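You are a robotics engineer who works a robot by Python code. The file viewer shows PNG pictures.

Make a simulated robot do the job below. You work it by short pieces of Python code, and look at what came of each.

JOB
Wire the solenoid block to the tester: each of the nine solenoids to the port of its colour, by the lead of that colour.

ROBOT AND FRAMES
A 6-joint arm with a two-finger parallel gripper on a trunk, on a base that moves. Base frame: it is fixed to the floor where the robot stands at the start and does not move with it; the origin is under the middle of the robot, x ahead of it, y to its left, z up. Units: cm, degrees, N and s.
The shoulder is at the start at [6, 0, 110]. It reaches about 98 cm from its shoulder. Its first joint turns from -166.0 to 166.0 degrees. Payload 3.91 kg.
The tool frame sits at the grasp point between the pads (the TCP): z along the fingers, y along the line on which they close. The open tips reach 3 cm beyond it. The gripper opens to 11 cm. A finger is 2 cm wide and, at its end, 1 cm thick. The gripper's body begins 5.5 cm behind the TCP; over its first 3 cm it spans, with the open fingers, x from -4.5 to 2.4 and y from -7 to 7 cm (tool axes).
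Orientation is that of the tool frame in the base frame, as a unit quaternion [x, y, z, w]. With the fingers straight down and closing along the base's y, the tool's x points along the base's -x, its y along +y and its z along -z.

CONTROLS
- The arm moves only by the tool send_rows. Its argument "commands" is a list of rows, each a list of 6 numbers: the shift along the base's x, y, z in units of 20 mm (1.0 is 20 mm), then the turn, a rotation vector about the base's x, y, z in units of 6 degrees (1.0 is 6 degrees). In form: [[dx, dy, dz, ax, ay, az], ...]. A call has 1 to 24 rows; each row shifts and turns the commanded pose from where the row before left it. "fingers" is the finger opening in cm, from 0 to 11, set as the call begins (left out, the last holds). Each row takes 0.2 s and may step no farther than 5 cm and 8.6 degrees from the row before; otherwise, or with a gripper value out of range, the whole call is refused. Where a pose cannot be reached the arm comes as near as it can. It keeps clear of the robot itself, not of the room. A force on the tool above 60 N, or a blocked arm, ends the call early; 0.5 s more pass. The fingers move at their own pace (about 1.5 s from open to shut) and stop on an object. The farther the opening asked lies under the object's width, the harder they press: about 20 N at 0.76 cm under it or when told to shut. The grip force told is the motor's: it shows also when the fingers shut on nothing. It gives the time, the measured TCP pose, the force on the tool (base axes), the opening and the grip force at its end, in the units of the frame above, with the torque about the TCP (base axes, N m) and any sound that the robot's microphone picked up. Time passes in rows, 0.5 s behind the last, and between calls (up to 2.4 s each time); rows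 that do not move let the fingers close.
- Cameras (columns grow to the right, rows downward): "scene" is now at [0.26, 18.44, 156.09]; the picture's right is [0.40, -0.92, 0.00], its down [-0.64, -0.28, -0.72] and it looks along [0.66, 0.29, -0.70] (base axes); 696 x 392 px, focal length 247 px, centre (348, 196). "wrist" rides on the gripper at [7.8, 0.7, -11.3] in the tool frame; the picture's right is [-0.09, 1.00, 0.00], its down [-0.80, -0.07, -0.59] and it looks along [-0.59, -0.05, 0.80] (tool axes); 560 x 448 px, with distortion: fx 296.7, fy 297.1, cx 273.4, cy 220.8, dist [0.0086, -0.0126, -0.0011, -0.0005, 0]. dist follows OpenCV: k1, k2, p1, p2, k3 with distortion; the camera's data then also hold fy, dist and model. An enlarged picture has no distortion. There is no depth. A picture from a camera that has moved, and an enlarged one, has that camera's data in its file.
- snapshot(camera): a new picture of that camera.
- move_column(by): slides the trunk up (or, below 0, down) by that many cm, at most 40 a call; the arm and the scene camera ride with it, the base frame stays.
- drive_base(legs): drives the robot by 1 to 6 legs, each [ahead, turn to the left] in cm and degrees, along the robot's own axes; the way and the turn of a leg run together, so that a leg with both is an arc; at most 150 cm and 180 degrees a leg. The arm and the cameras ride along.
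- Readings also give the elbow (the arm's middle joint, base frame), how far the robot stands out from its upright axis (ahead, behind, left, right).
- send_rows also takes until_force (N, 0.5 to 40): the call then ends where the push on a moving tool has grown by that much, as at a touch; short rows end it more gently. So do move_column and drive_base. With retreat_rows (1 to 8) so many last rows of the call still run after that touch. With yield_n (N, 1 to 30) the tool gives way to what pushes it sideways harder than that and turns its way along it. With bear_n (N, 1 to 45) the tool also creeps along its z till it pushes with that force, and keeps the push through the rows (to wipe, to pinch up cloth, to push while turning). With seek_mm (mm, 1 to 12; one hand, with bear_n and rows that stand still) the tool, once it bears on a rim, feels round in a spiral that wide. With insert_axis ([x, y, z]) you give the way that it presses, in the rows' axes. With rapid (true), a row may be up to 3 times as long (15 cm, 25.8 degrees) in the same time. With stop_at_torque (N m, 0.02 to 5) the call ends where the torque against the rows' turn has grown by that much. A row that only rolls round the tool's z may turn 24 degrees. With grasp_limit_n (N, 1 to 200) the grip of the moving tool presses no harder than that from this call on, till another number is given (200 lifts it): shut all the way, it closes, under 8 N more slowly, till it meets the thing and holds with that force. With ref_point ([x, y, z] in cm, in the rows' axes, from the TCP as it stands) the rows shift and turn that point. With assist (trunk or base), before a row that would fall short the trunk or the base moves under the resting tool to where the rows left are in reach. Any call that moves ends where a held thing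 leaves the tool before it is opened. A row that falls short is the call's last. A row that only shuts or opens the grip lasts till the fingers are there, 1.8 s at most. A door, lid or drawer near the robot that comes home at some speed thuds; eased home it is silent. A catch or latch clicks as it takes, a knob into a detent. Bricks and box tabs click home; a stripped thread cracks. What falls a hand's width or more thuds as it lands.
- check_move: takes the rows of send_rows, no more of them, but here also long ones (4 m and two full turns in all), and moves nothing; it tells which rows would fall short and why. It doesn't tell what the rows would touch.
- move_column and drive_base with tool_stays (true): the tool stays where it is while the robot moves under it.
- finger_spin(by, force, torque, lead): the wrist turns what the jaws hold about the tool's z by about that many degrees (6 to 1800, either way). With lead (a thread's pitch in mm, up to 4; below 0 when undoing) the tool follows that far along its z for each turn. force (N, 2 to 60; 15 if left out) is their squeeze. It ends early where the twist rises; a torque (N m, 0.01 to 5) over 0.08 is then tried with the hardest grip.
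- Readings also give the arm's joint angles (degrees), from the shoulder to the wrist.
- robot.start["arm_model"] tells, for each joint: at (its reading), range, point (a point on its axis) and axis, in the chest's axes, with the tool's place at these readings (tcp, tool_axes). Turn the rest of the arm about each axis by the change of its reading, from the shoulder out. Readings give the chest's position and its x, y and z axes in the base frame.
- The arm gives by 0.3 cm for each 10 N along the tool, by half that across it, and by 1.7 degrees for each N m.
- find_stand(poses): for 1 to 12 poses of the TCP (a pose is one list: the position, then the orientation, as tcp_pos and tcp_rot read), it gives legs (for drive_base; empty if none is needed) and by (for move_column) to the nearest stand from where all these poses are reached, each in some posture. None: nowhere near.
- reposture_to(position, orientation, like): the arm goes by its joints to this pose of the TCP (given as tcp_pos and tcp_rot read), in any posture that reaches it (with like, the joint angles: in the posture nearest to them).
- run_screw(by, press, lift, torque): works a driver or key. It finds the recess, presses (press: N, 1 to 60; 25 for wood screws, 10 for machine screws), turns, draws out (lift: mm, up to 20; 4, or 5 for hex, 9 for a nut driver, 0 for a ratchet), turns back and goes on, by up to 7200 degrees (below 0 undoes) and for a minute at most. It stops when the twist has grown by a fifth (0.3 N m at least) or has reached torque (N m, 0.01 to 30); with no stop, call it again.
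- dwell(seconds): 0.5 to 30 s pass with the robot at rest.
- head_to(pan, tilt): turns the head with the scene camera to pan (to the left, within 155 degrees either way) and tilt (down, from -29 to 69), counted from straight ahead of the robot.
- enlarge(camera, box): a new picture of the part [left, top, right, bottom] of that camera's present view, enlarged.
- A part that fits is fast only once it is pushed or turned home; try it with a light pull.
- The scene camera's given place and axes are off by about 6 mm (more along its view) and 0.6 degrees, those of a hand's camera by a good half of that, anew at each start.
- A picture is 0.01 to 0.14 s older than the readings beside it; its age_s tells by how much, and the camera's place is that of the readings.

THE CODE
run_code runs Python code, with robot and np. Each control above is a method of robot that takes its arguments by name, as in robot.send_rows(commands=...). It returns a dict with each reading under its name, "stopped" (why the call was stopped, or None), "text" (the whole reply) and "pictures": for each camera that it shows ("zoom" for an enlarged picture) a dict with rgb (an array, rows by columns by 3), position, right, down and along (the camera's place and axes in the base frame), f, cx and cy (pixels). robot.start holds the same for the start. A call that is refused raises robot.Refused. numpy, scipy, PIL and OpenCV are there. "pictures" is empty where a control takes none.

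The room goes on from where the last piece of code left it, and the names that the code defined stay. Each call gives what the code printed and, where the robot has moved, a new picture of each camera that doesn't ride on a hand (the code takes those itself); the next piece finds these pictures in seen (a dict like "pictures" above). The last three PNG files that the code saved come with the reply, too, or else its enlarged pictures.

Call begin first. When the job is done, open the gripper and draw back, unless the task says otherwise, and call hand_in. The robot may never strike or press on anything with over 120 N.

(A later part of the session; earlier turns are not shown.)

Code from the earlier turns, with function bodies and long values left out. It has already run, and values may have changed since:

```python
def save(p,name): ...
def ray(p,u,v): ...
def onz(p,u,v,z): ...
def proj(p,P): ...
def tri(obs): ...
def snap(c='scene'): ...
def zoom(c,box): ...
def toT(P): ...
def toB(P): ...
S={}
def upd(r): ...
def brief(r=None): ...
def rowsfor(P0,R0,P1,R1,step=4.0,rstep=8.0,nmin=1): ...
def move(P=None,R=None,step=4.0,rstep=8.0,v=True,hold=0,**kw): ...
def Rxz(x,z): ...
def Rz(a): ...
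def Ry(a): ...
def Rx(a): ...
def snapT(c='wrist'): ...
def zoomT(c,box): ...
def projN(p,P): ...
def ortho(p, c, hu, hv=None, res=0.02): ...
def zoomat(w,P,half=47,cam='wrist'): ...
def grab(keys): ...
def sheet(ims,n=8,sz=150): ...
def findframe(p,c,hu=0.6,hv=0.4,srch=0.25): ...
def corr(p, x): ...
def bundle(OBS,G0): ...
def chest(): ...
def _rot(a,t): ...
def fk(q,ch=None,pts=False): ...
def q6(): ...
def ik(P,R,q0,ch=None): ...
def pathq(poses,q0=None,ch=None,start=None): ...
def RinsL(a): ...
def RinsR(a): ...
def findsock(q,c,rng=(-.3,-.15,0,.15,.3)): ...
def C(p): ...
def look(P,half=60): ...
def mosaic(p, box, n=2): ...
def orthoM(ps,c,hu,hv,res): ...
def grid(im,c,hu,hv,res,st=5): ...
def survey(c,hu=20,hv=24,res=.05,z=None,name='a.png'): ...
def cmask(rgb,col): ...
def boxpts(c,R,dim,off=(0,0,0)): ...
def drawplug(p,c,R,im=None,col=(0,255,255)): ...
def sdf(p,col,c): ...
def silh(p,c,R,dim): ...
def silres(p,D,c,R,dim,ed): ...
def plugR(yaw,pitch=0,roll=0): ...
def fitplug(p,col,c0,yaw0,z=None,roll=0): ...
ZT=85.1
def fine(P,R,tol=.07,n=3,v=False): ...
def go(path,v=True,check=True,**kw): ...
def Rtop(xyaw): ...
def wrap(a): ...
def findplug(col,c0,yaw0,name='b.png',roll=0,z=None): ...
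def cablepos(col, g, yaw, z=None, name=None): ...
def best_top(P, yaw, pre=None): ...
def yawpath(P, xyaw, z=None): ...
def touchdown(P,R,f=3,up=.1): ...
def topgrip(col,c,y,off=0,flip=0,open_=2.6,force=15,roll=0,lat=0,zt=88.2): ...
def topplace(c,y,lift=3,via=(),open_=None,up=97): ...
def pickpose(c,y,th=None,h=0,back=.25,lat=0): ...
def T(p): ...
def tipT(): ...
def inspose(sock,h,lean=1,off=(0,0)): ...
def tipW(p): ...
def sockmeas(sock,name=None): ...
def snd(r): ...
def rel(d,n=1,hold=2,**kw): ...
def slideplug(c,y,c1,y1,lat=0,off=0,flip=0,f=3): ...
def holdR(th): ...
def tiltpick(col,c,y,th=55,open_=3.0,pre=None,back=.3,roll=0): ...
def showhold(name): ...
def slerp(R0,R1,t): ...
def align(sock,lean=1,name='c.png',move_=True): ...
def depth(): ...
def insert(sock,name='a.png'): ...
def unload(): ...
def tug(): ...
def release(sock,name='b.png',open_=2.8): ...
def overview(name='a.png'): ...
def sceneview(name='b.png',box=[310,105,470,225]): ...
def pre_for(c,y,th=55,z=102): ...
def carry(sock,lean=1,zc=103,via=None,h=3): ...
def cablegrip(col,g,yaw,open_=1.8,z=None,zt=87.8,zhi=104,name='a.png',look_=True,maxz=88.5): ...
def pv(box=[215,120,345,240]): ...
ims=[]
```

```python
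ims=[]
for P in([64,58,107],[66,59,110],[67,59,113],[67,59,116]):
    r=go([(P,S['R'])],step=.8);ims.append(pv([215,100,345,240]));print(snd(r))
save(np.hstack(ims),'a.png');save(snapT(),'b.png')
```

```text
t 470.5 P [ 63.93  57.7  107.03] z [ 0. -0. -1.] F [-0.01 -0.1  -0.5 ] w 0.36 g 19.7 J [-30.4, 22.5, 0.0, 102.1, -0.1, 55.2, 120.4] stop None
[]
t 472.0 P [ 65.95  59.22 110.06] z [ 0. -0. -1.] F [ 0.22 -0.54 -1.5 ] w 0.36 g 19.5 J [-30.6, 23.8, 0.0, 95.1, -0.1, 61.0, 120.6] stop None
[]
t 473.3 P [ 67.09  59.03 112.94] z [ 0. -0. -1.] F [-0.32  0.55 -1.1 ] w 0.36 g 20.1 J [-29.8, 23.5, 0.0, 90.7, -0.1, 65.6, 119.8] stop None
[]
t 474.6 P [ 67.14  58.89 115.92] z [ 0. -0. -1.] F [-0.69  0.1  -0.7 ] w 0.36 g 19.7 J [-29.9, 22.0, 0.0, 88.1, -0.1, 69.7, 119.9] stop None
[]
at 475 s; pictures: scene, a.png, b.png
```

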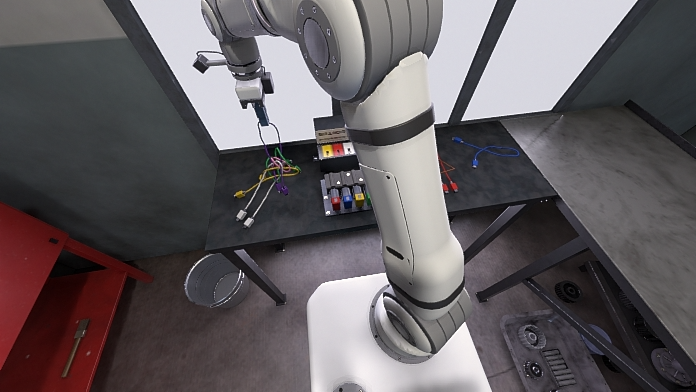

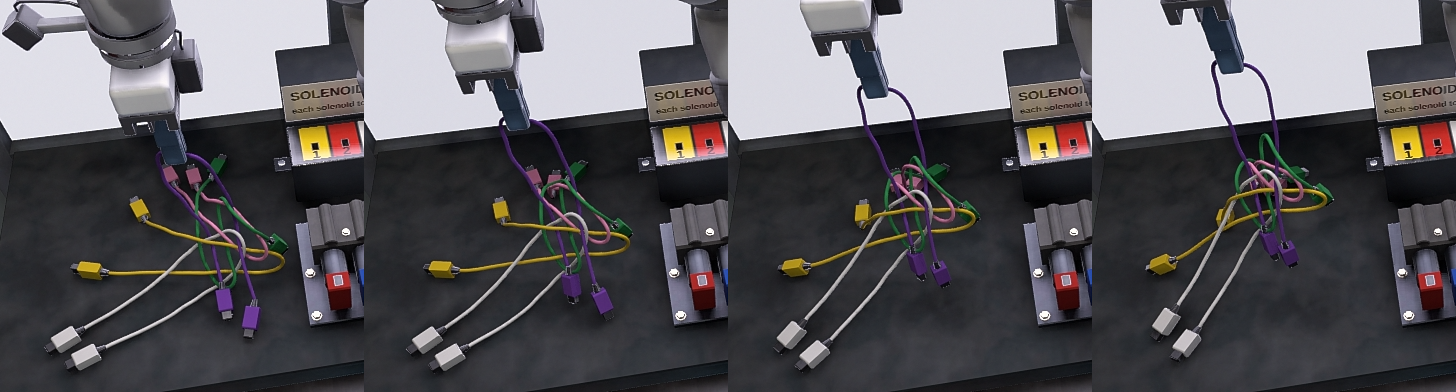

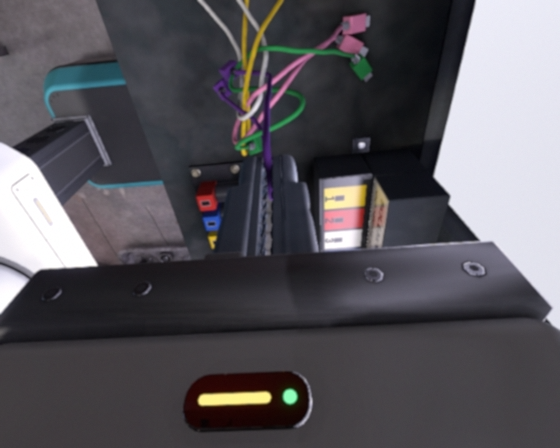

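```python
upd(robot.dwell(seconds=3))
save(zoomT('scene',[235,135,315,205]),'a.png');save(zoomT('wrist',[195,35,345,165]),'b.png')
```

```text
at 478 s; pictures: scene, a.png, b.png
```

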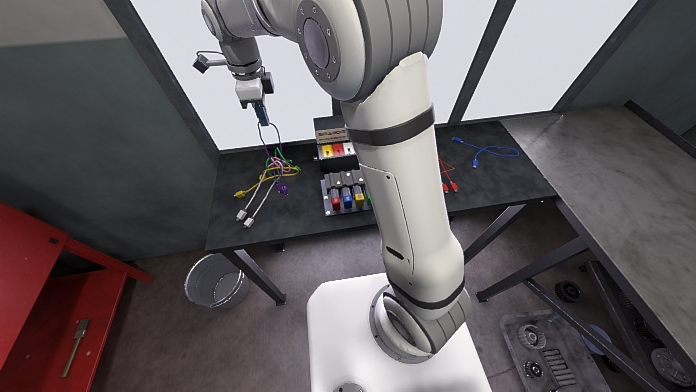

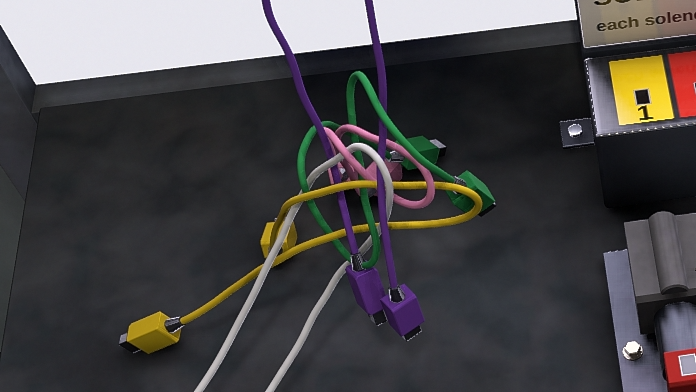

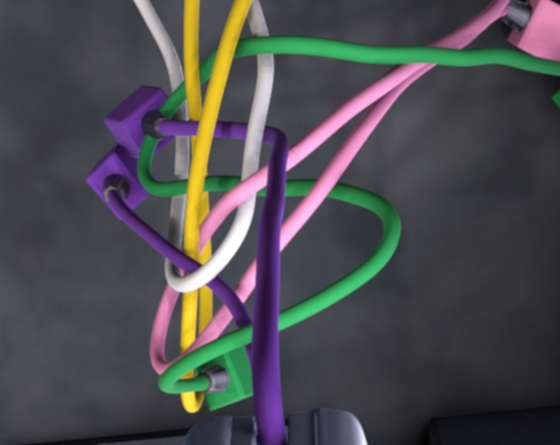

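```python
def jig(d=(0,0,3),a=(0,0,0),n=5):
    d=toB(np.array(d,float))/2;a=toB(np.array(a,float))/6;row=list(map(float,np.r_[d,a]));neg=[-x for x in row];z=[0.]*6
    rows=[row,z,neg,z]*n
    r=upd(robot.send_rows(commands=rows,rapid=True));print(snd(r),r['stopped']);return r
ims=[]
jig((0,0,4));ims.append(pv([215,110,330,235]))
go([(S['P']+[0,0,4],S['R'])],step=1);jig((0,0,4));ims.append(pv([215,110,330,235]))
jig((0,0,2),(0,0,22));ims.append(pv([215,110,330,235]))
save(np.hstack(ims),'a.png');save(zoomT('wrist',[175,25,365,185]),'b.png')
```

```text
[] None
t 484.0 P [ 67.04  58.95 119.97] z [ 0. -0. -1.] F [ 0.3  -0.04 -0.6 ] w 0.36 g 20.4 J [-29.8, 20.8, 0.0, 83.5, -0.1, 75.4, 119.8] stop None
[] None
[] None
at 493 s; pictures: scene, a.png, b.png
```

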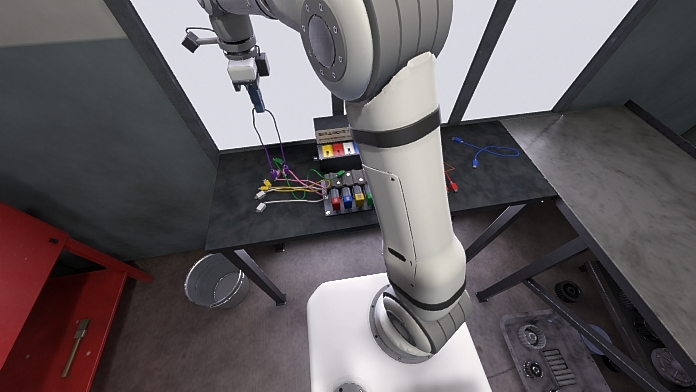

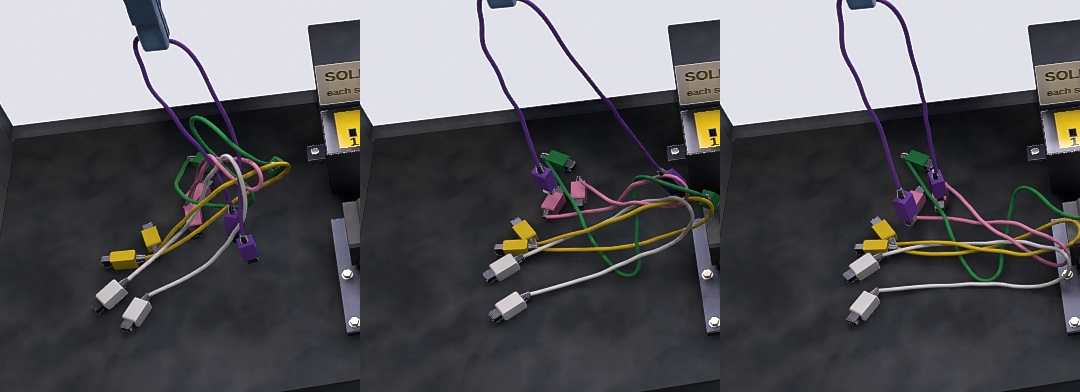

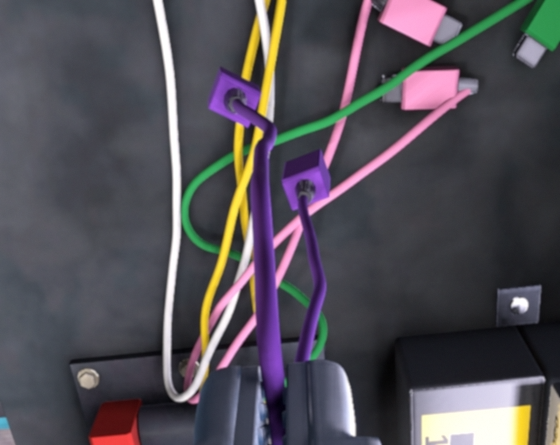

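```python
def laydown(u=58.5,v0=-6,sgn=-1,L=24.5,R=None):
    R=R or S['R'];k=L/24.5
    pts=[(1.5,24),(6,22),(11,18.5),(16.5,12.5),(20.5,6),(22,0.8)]
    go([([u,v0+sgn*a*k,88+b*k],R) for a,b in pts],step=1.2,v=False)
    rel([0,0,0],1,3,fingers=1.6)
    go([(S['P']+[0,0,8],R)])
go([([64,59,131],Rtop(100)),([58,30,132],Rtop(140)),([58.5,-6,132],Rtop(180)),([58.5,-6,116],Rtop(180))],step=2,rstep=5,hold=8)
save(snapT(),'b.png')
laydown()
go([([60,-10,112],Ry(5)*Rtop(180))],v=False);rel([0,0,0],1,6,fingers=11)
ps=survey([67,-8],hu=19,hv=24,name='a.png')
```

```text
t 506.9 P [ 58.68  -6.01 116.15] z [-0.01  0.01 -1.  ] F [-0.51 -0.02 -0.5 ] w 0.35 g 20.2 J [44.0, 21.9, 0.0, 88.0, 0.0, 70.5, -44.5] stop None
t 516.8 P [ 58.34 -28.09  96.6 ] z [-0.  0. -1.] F [0.5  0.63 0.  ] w 1.61 g 0.1 J [56.9, 57.8, 0.0, 55.0, -0.1, 67.6, -57.3] stop None
at 521 s; pictures: scene, b.png, a.png
```

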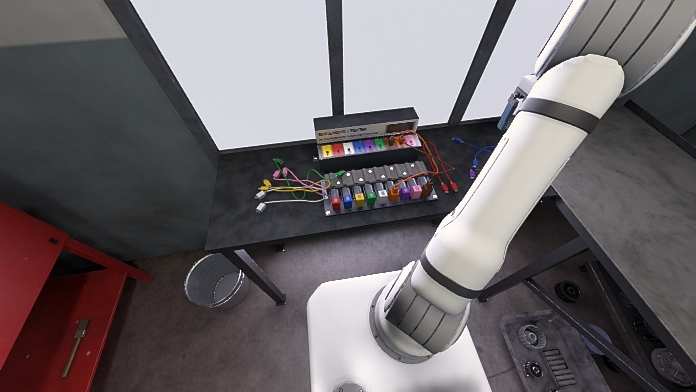

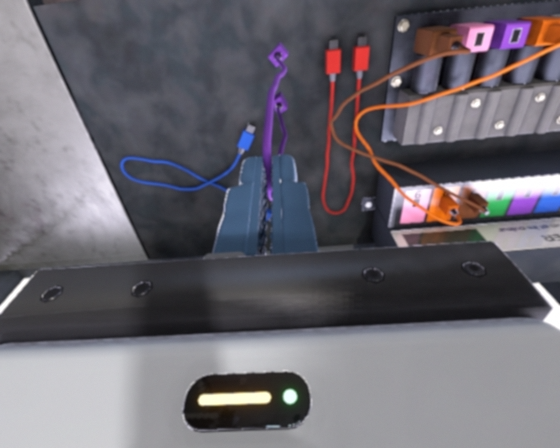

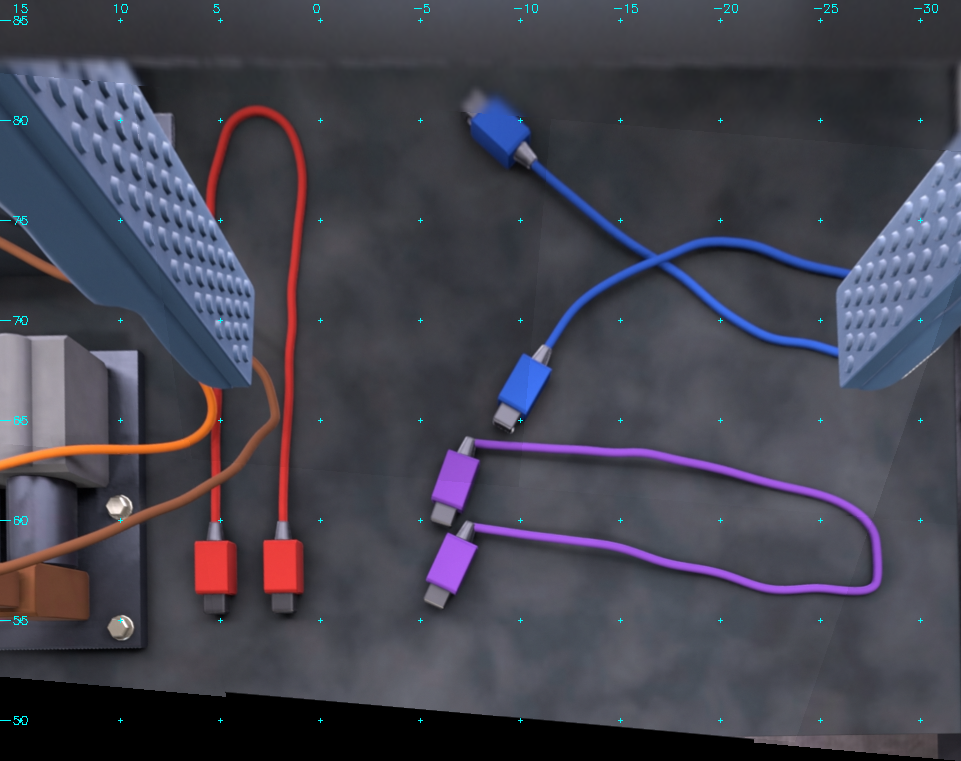

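```python
go([([62,25,118],Rtop(180)),([64,56,108],Ry(8)*Rtop(180))],hold=2)
ps=survey([66,56],hu=16,hv=19,res=.035,name='a.png',z=ZT+.6)
save(zoomT('scene',[240,145,356,225]),'b.png')
```

```text
t 525.3 P [ 63.93  55.8  108.05] z [-0.14  0.   -0.99] F [0.58 0.52 1.  ] w 10.97 g 0.1 J [-27.1, 23.9, 0.0, 98.5, 4.0, 64.6, 24.9] stop None
at 525 s; pictures: scene, a.png, b.png
```

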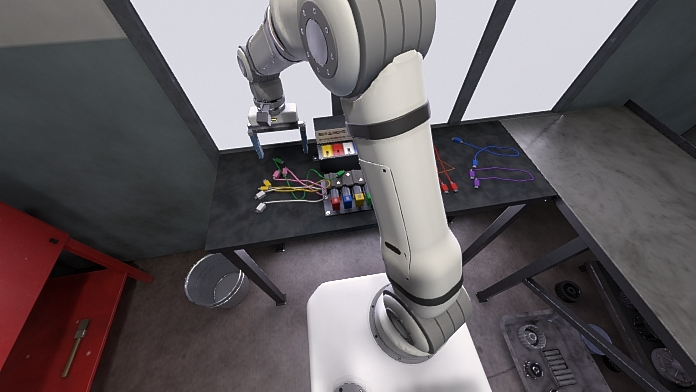

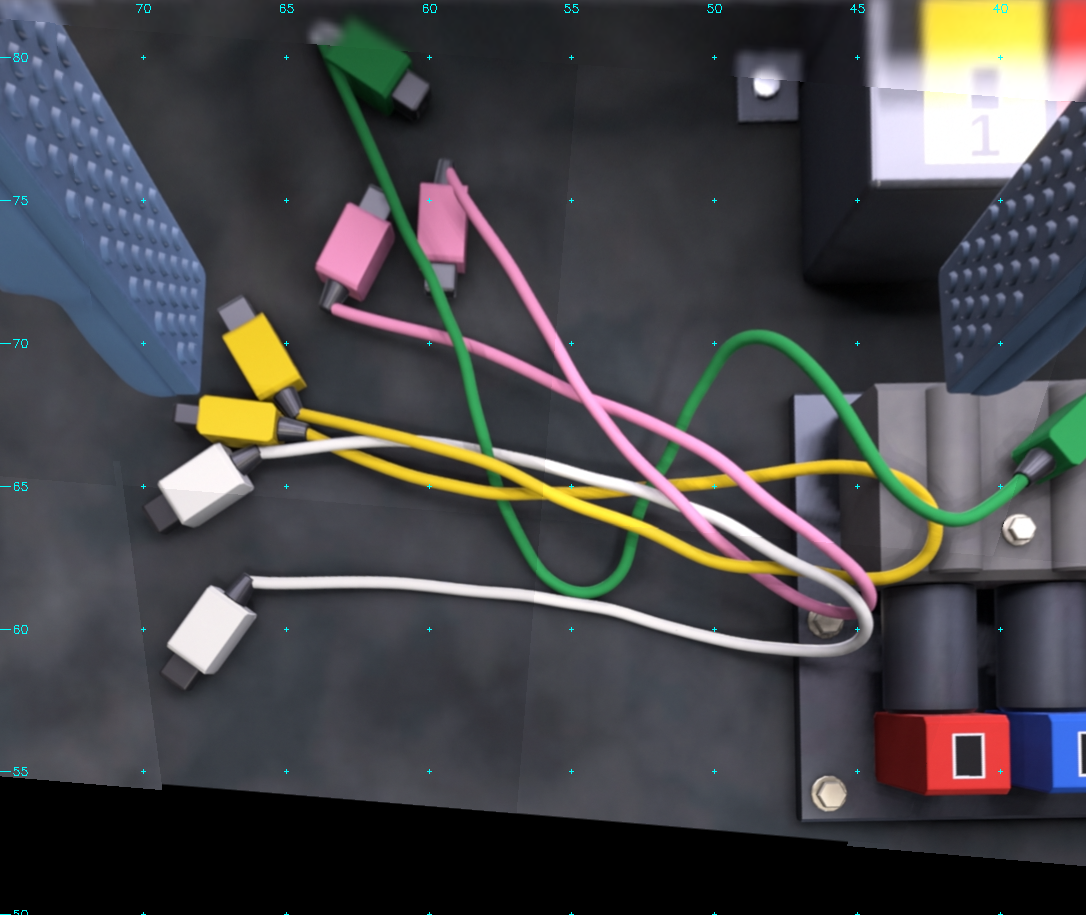

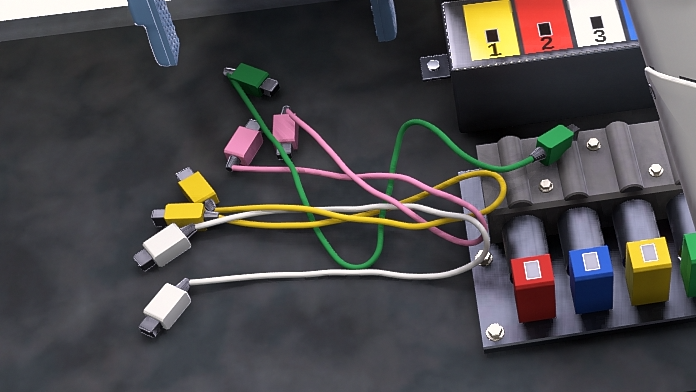

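```python
cablegrip('white',[59.8,50.3],79,open_=2.0,z=86.3)
ims=[]
for P in([61,53,95],[63,58,103],[64,62,111],[64,64,118]):
    r=go([(P,S['R'])],step=.8);ims.append(pv([215,110,345,240]));print(snd(r))
save(np.hstack(ims),'c.png')
```

```text
white cable [59.58 50.34 86.3 ] 74.7 [0.28 0.22 0.16]
STOP: stopped in row 6: the force on the tool changed by as much as was asked; the commanded pose now lies on the ro
t 533.2 P [59.53 50.35 88.8 ] z [ 0. -0. -1.] F [-0.35  0.36  1.5 ] w 1.99 g 0.0 J [-25.1, 33.3, 0.0, 121.9, -0.7, 24.8, 126.3] stop stopped in row 6: the force on the tool changed by as much as was asked; the commanded pose now lies on the row's line, as far along as the tool got
Traceback (most recent call last):
  File "code65", line 2, in <module>
    cablegrip('white',[59.8,50.3],79,open_=2.0,z=86.3)
    ~~~~~~~~~^^^^^^^^^^^^^^^^^^^^^^^^^^^^^^^^^^^^^^^^^
  File "code56", line 10, in cablegrip
    save(look([g[0],g[1],ZT],90)[1],'b.png');raise RuntimeError('landed high')
                                             ^^^^^^^^^^^^^^^^^^^^^^^^^^^^^^^^^
RuntimeError: landed high
at 533 s; pictures: scene, a.png, b.png
```

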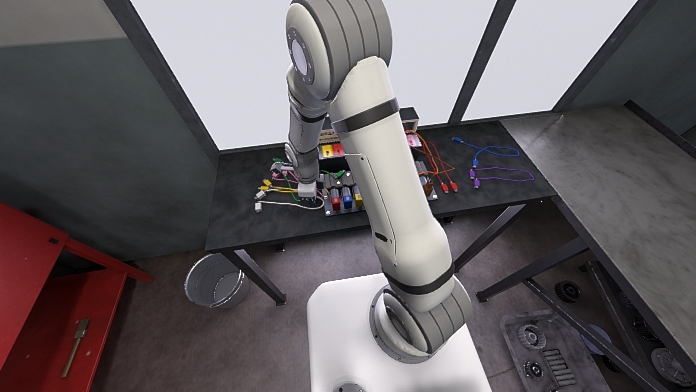

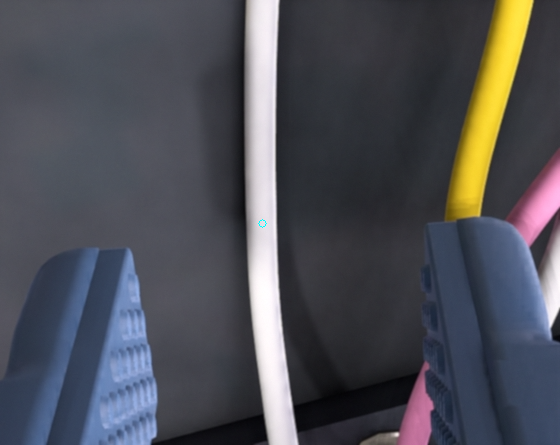

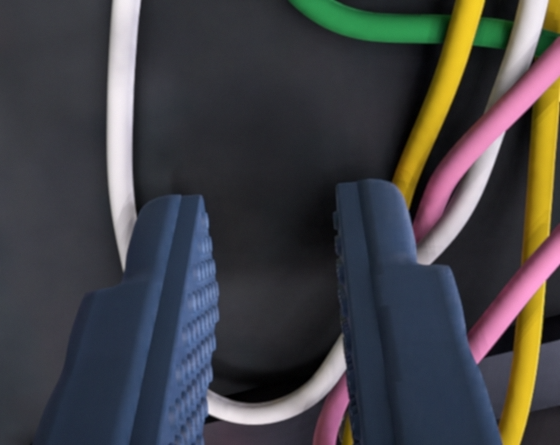

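```python
go([(S['P']+[0,2,8],S['R'])],fingers=7,hold=4)
w,z=look([60,52,86],110);save(grid(ortho(z,[60,52,86],6,8,.02),[60,52],6,8,.02,2),'a.png');save(pv([265,160,345,230]),'b.png')
```

```text
t 534.8 P [59.63 52.37 96.78] z [-0.  0. -1.] F [-0.07  0.21  0.6 ] w 6.94 g 0.2 J [-27.2, 24.5, 0.0, 119.0, -0.1, 36.7, 128.2] stop None
at 535 s; pictures: scene, a.png, b.png
```

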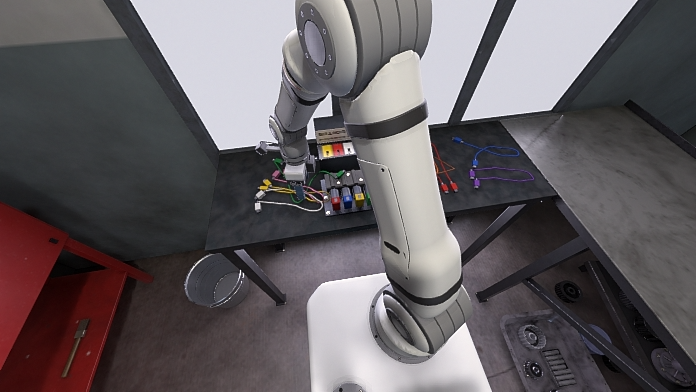

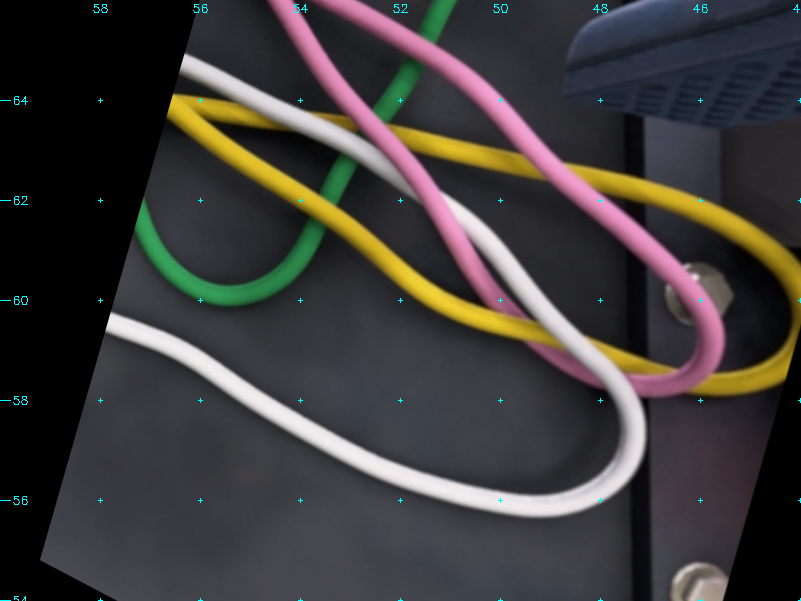

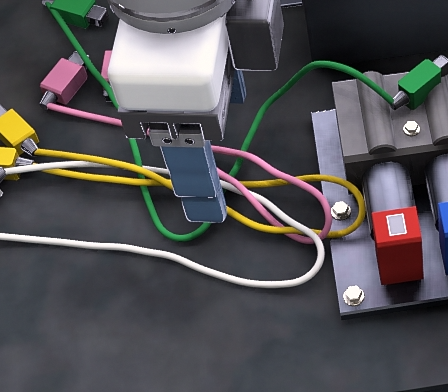

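```python
cablegrip('white',[56.3,51.6],73,open_=2.0,z=85.8)
ims=[]
for P in([58,54,95],[61,59,103],[63,63,111],[64,65,118]):
    r=go([(P,S['R'])],step=.8);ims.append(pv([215,110,345,240]));print(snd(r))
save(np.hstack(ims),'c.png')
```

```text
white cable [56.4  51.57 85.8 ] 71.9 [-0.12 -0.1  -0.15]
STOP: stopped in row 7: the force on the tool changed by as much as was asked; the commanded pose now lies on the ro
t 539.5 P [56.4  51.68 88.06] z [-0.01 -0.   -1.  ] F [-0.34 -0.25  1.8 ] w 1.97 g 0.1 J [-28.3, 32.9, 0.0, 125.6, 0.0, 21.9, 134.9] stop stopped in row 7: the force on the tool changed by as much as was asked; the commanded pose now lies on the row's line, as far along as the tool got
t 541.2 P [56.35 51.69 88.06] z [-0. -0. -1.] F [1.37 0.4  0.7 ] w 0.34 g 20.2 J [-28.4, 32.8, 0.0, 125.7, -0.1, 21.8, 135.0] stop None
t 543.7 P [58.04 53.85 94.9 ] z [-0. -0. -1.] F [0.37 0.45 0.  ] w 0.34 g 19.8 J [-29.9, 26.1, 0.0, 120.6, 0.0, 33.5, 136.4] stop None
[]
t 546.6 P [ 61.    59.01 102.97] z [-0. -0. -1.] F [ 0.22 -0.54  0.1 ] w 0.34 g 19.8 J [-33.4, 23.7, 0.0, 107.7, 0.0, 48.9, 139.9] stop None
[]
t 549.5 P [ 63.01  63.07 110.96] z [-0. -0. -1.] F [0.07 0.49 0.  ] w 0.34 g 20.0 J [-35.7, 23.1, 0.0, 94.5, 0.0, 62.7, 142.2] stop None
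[]
t 552.0 P [ 64.11  65.03 117.9 ] z [-0. -0. -1.] F [-0.77 -0.39 -1.2 ] w 0.34 g 20.4 J [-36.7, 23.0, 0.0, 83.5, 0.0, 73.8, 143.2] stop None
[]
at 552 s; pictures: scene, a.png, b.png, c.png
```

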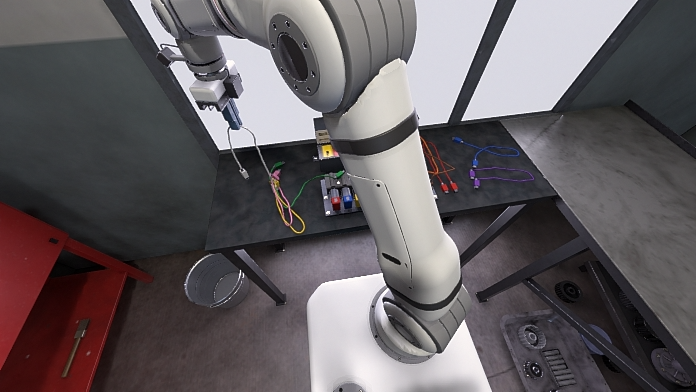

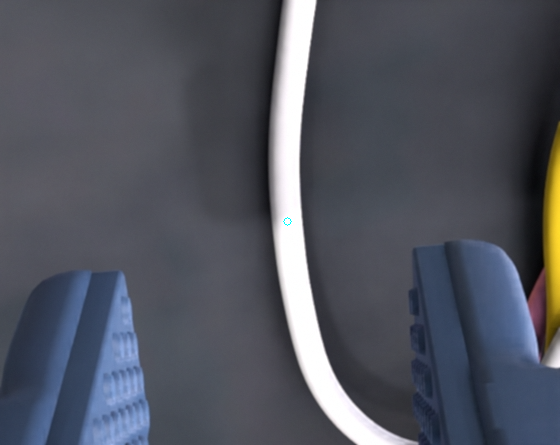

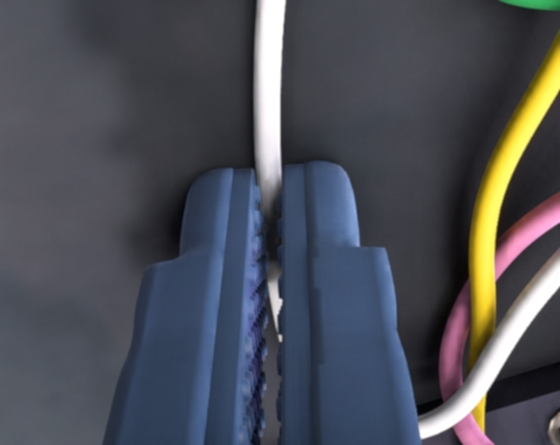

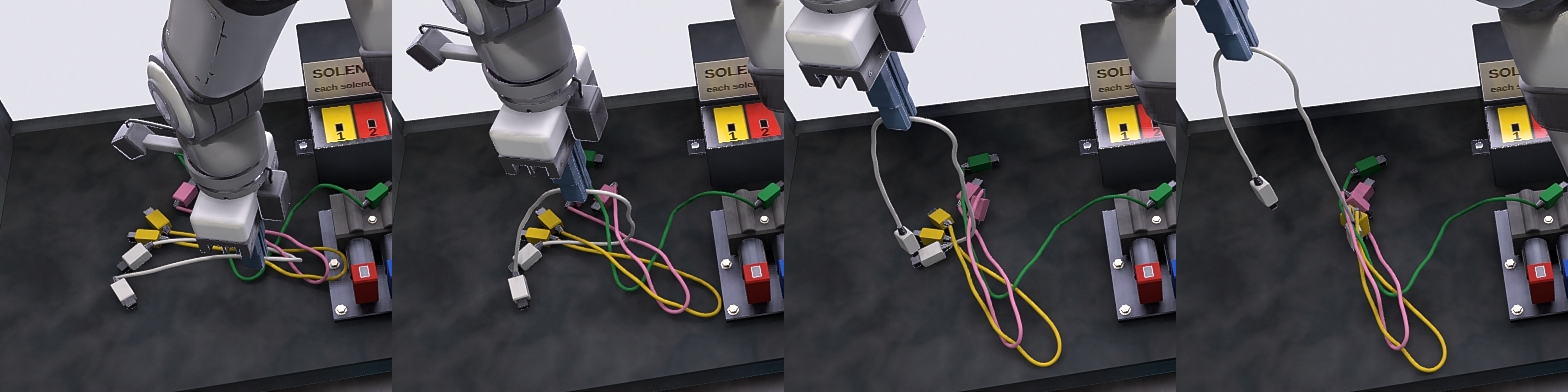

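```python
ims=[]
r=go([([68,68,121],S['R'])],step=.8);ims.append(pv([215,110,345,240]));print(snd(r))
jig((0,0,3),n=3);ims.append(pv([215,110,345,240]))
save(np.hstack(ims),'c.png');save(zoomT('scene',[240,150,320,220]),'b.png')
```

```text
t 554.6 P [ 67.99  67.95 121.21] z [-0. -0. -1.] F [-0.5   0.68 -0.1 ] w 0.34 g 19.7 J [-36.8, 30.2, 0.0, 67.2, 0.0, 82.9, 143.3] stop None
[]
[] None
at 558 s; pictures: scene, c.png, b.png
```

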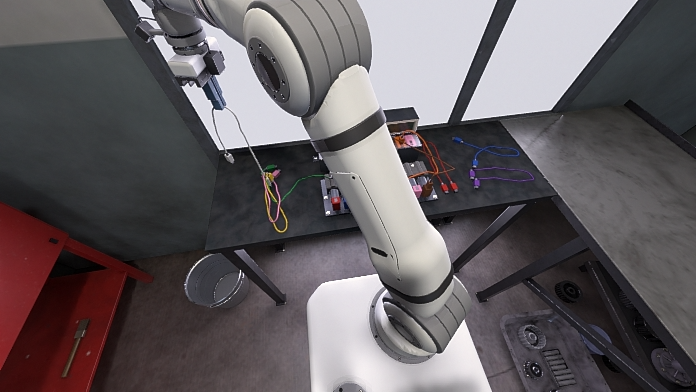

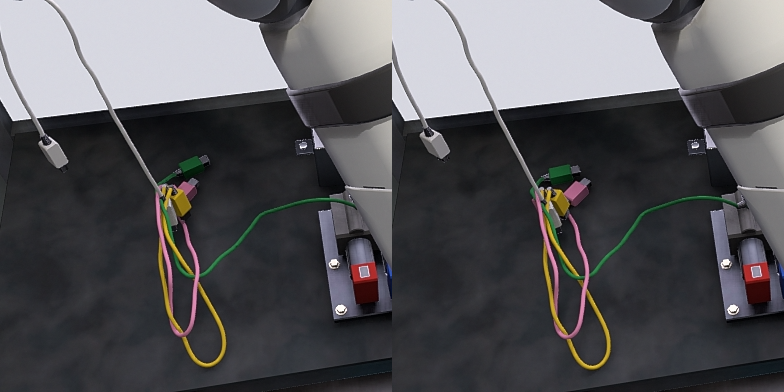

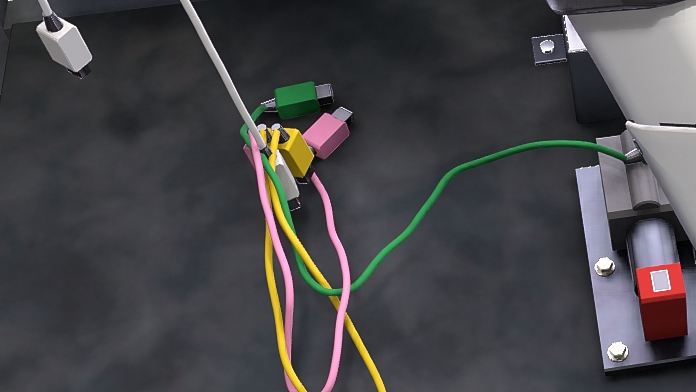

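```python
ims=[]
jig((0,-6,2),n=3);ims.append(pv([215,110,345,240]))
jig((0,0,6),n=3);ims.append(pv([215,110,345,240]))
save(np.hstack(ims),'c.png');save(zoomT('scene',[230,140,320,230]),'b.png')
```

```text
[] None
[] None
at 564 s; pictures: scene, c.png, b.png
```

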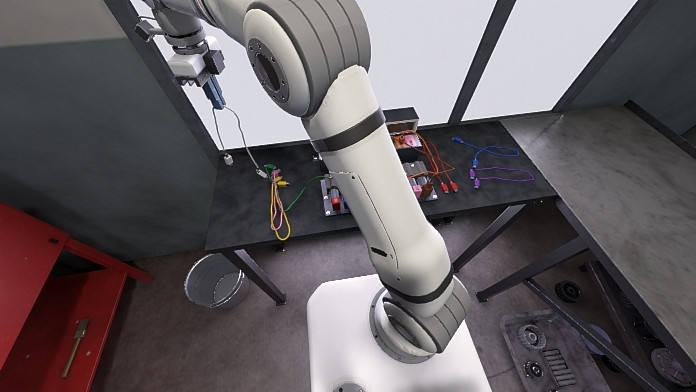

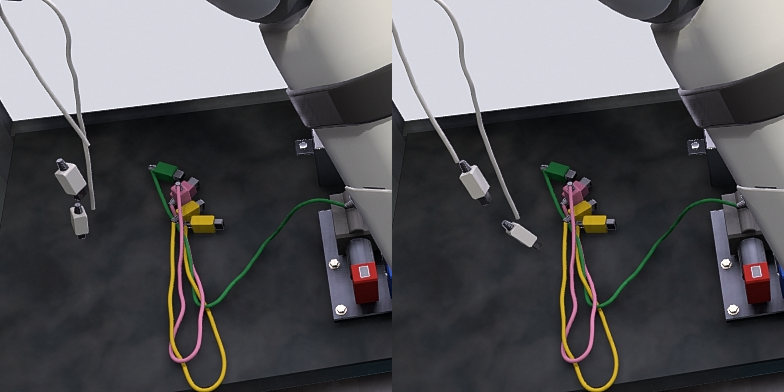

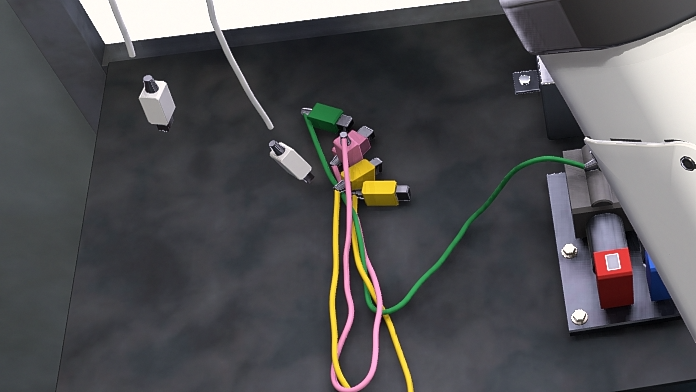

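```python
r=upd(robot.dwell(seconds=6));print(snd(r))
save(zoomT('scene',[200,120,310,230]),'b.png');save(snapT(),'a.png')
```

```text
[]
at 572 s; pictures: scene, b.png, a.png
```

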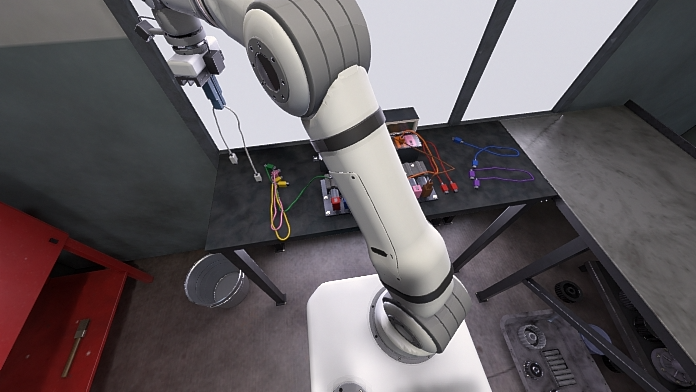

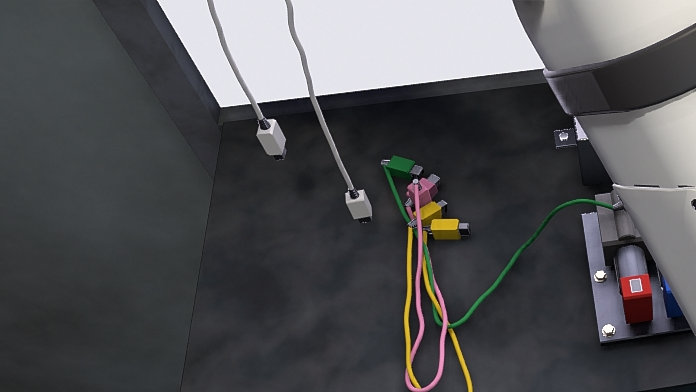

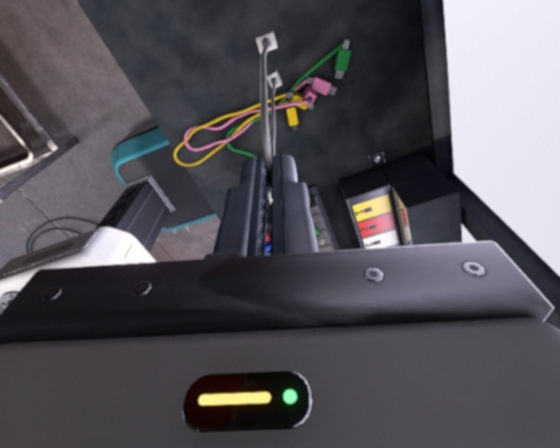

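```python
R=Rtop(90)
go([([57,74,121],R)],step=1.2,hold=6)
go([([57.5,74,116],R),([60,74,112],R),([64,74,108],R),([70,74,102],R),([75,74,95],R),([78,74,88.8],R)],step=1.2)
rel([0,0,0],1,3,fingers=1.6)
go([(S['P']+[-1,0,8],R),([62,60,108],Ry(8)*Rtop(180))],v=False);rel([0,0,0],1,6,fingers=11)
ps=survey([65,60],hu=18,hv=23,res=.04,name='a.png',z=ZT+.6)
save(zoomT('scene',[240,150,336,245]),'b.png')
```

```text
t 575.4 P [ 56.95  73.82 120.81] z [-0. -0. -1.] F [-0.31  0.65 -1.2 ] w 0.34 g 19.9 J [-48.4, 23.3, 0.0, 78.5, 0.0, 78.3, 138.6] stop None
t 583.9 P [77.98 74.09 88.78] z [-0.  0. -1.] F [ 0.12 -0.52 -1.2 ] w 0.35 g 20.3 J [-36.0, 64.5, 0.0, 54.3, 0.0, 61.3, 125.7] stop None
at 591 s; pictures: scene, a.png, b.png
```

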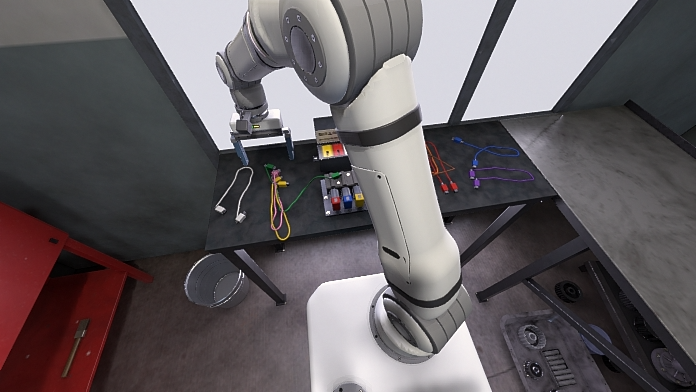

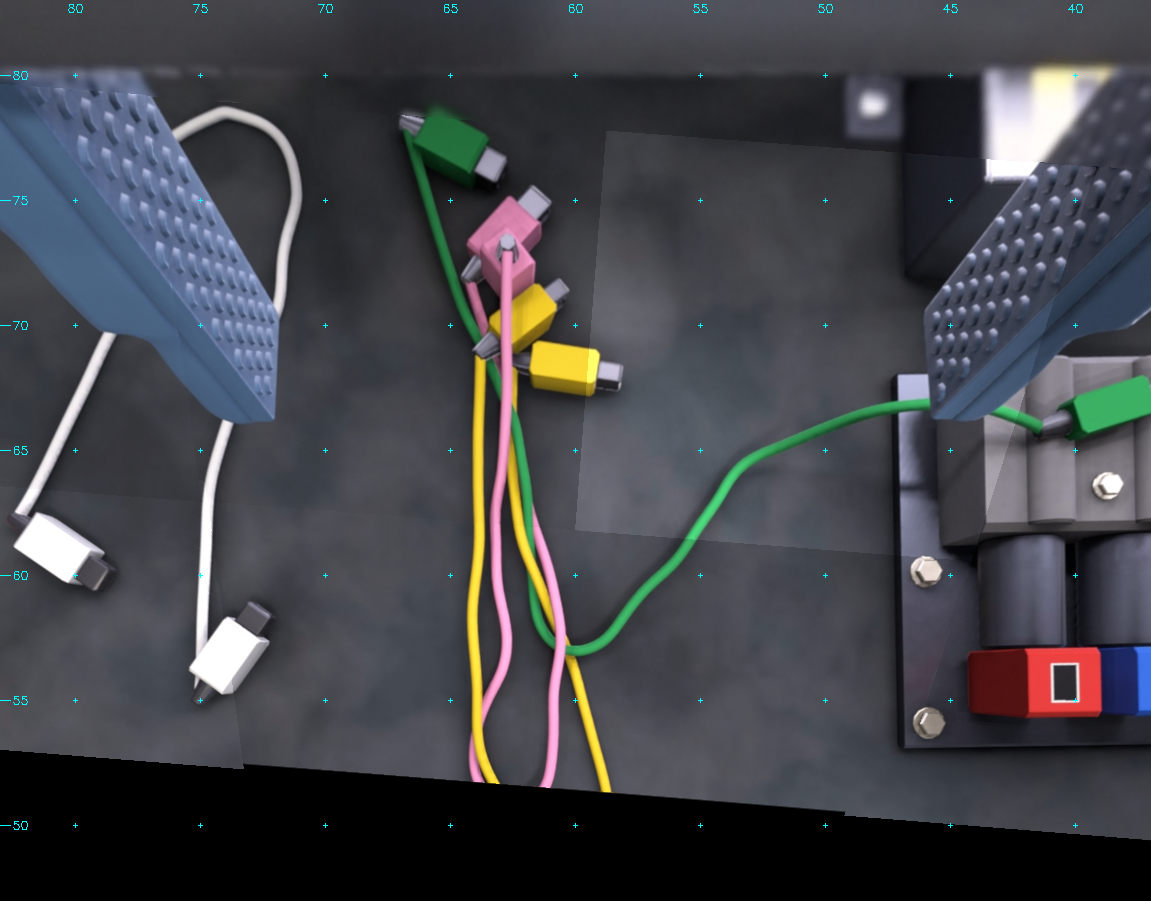

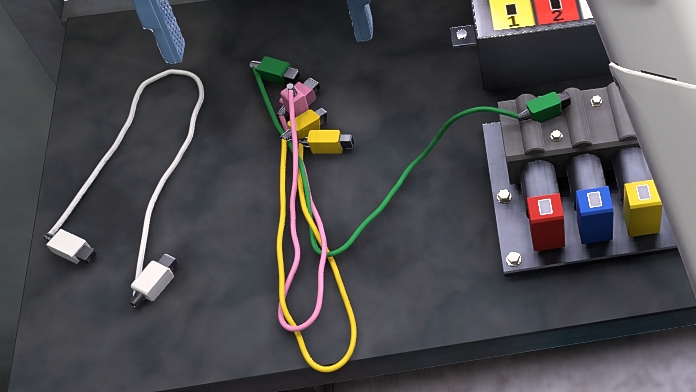

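```python
go([([61,60,99],Rtop(100))],hold=2)
w=C(snapT());ps=[w]+mosaic(w,[20,0,280,200],2)+mosaic(w,[280,0,540,200],2)
c=[61,62,85.8];im=grid(orthoM(ps,c,14,6,.022),c,14,6,.022,2);save(np.rot90(im,-1).copy(),'a.png')
```

```text
t 594.3 P [60.94 60.02 99.06] z [-0.  0. -1.] F [-0.4   0.06  0.2 ] w 10.98 g 0.0 J [-34.2, 27.5, 0.0, 108.9, 0.4, 43.7, 114.1] stop None
at 594 s; pictures: scene, a.png
```

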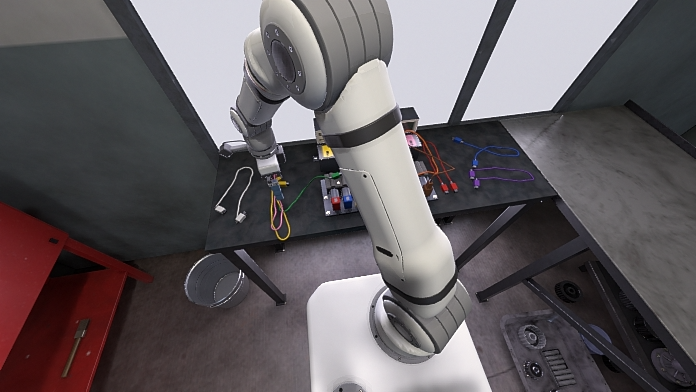

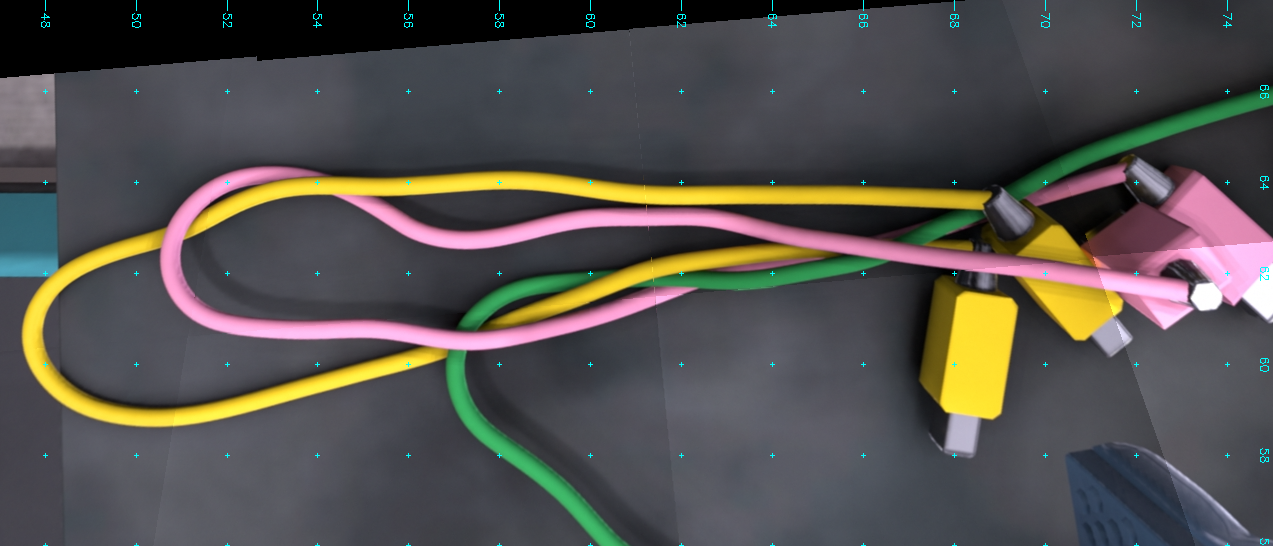

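```python
cablegrip('pink',[51.3,61.3],130,open_=1.8,z=86.0,zt=88.3,maxz=88.7)
```

```text
pink cable [51.45 61.43 86.  ] 137.1 [-0.49 -0.2  -0.29]
STOP: stopped in row 6: the force on the tool changed by as much as was asked; the commanded pose now lies on the ro
t 599.6 P [51.24 61.5  88.38] z [-0. -0. -1.] F [ 0.99 -0.15  1.6 ] w 1.87 g 0.1 J [-43.0, 33.5, 0.0, 123.0, 0.3, 23.5, 92.7] stop stopped in row 6: the force on the tool changed by as much as was asked; the commanded pose now lies on the row's line, as far along as the tool got
t 601.4 P [51.25 61.51 88.37] z [-0. -0. -1.] F [ 0.44  0.24 -0.2 ] w 0.33 g 19.8 J [-43.0, 33.5, 0.0, 123.0, 0.3, 23.5, 92.7] stop None
at 601 s; pictures: scene, a.png, b.png
```

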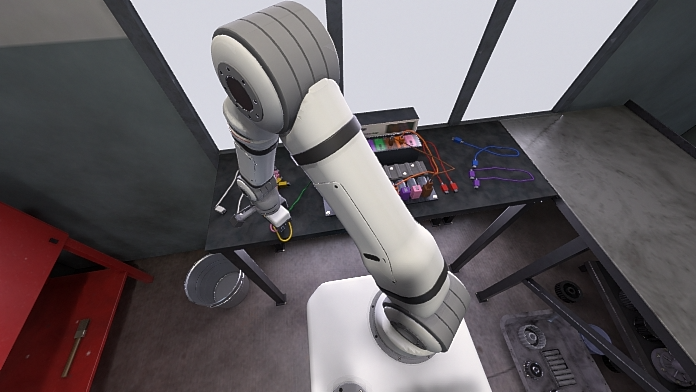

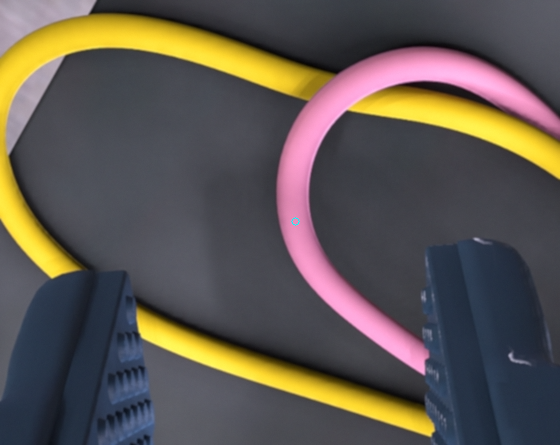

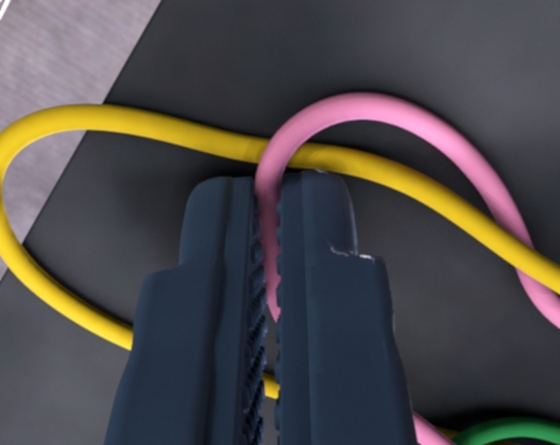

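```python
ims=[];R=S['R']
for P in([53,61.5,96],[57,61.5,103],[62,61.5,109],[65,61.5,113]):
    r=go([(P,R)],step=.8);ims.append(pv([215,120,345,250]));print(snd(r))
save(np.hstack(ims),'c.png');save(zoomT('scene',[230,140,330,240]),'b.png')
```

```text
t 603.9 P [52.97 61.47 95.88] z [-0. -0. -1.] F [ 0.04 -0.41  0.  ] w 0.3 g 20.1 J [-41.5, 25.2, 0.0, 120.0, 0.2, 34.9, 91.2] stop None
[]
t 606.3 P [ 57.06  61.52 103.05] z [-0.  0. -1.] F [-0.27  0.24 -0.1 ] w 0.3 g 19.4 J [-38.4, 21.3, 0.0, 111.4, 0.2, 47.4, 88.1] stop None
[]
t 608.8 P [ 62.01  61.37 108.97] z [-0.  0. -1.] F [ 0.41  0.04 -0.7 ] w 0.3 g 20.4 J [-34.9, 21.6, 0.0, 100.0, 0.1, 58.5, 84.7] stop None
[]
t 610.6 P [ 65.03  61.49 113.18] z [-0.  0. -1.] F [-0.75 -0.29 -0.4 ] w 0.3 g 20.1 J [-33.2, 22.8, 0.0, 91.5, 0.1, 65.8, 83.0] stop None
[]
at 611 s; pictures: scene, c.png, b.png
```

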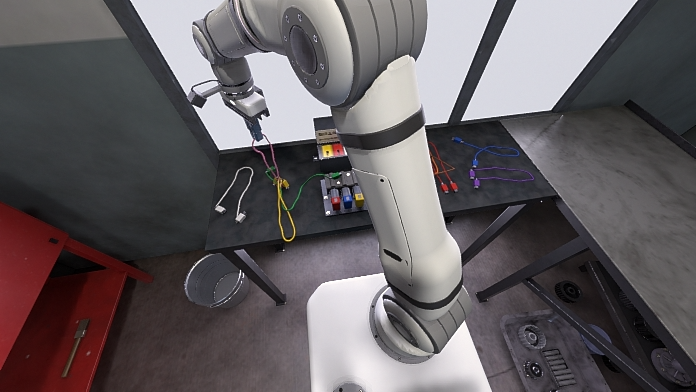

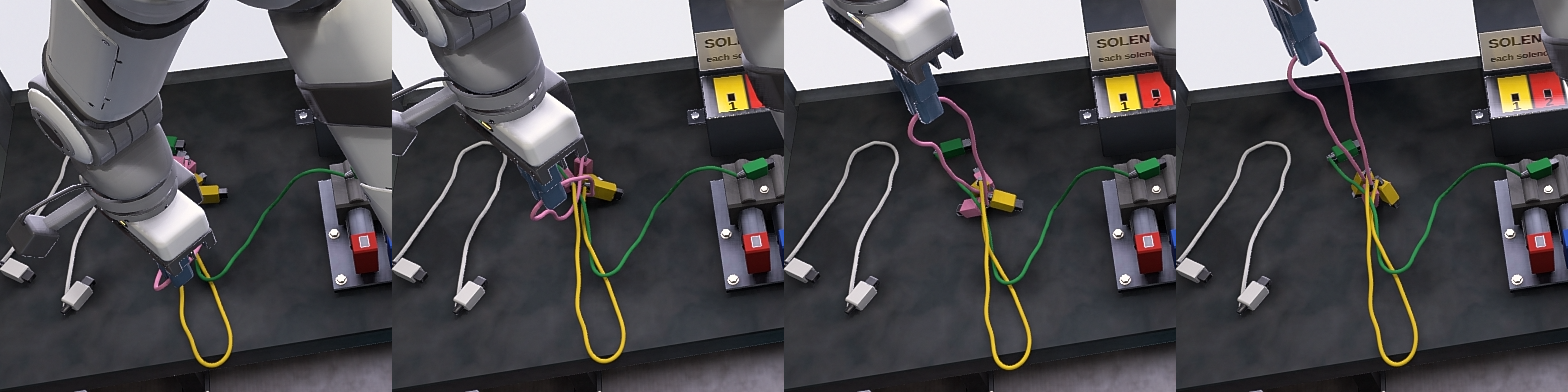

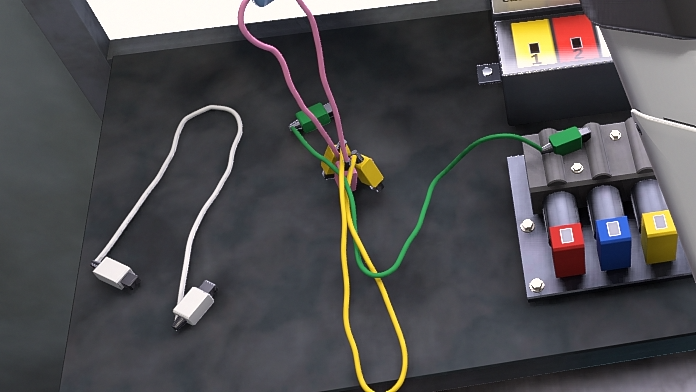

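```python
ims=[]
go([([69,61,116],R)],step=.8);ims.append(pv([215,120,345,250]))
jig((0,-5,2),n=3);upd(robot.dwell(seconds=2));ims.append(pv([215,120,345,250]))
save(np.hstack(ims),'c.png');save(zoomT('scene',[235,135,325,215]),'b.png')
```

```text
t 612.5 P [ 69.01  61.07 115.88] z [-0. -0. -1.] F [-0.17 -0.48 -0.3 ] w 0.3 g 19.9 J [-30.6, 26.3, 0.0, 81.5, -0.1, 72.6, 80.9] stop None
[] None
at 618 s; pictures: scene, c.png, b.png
```

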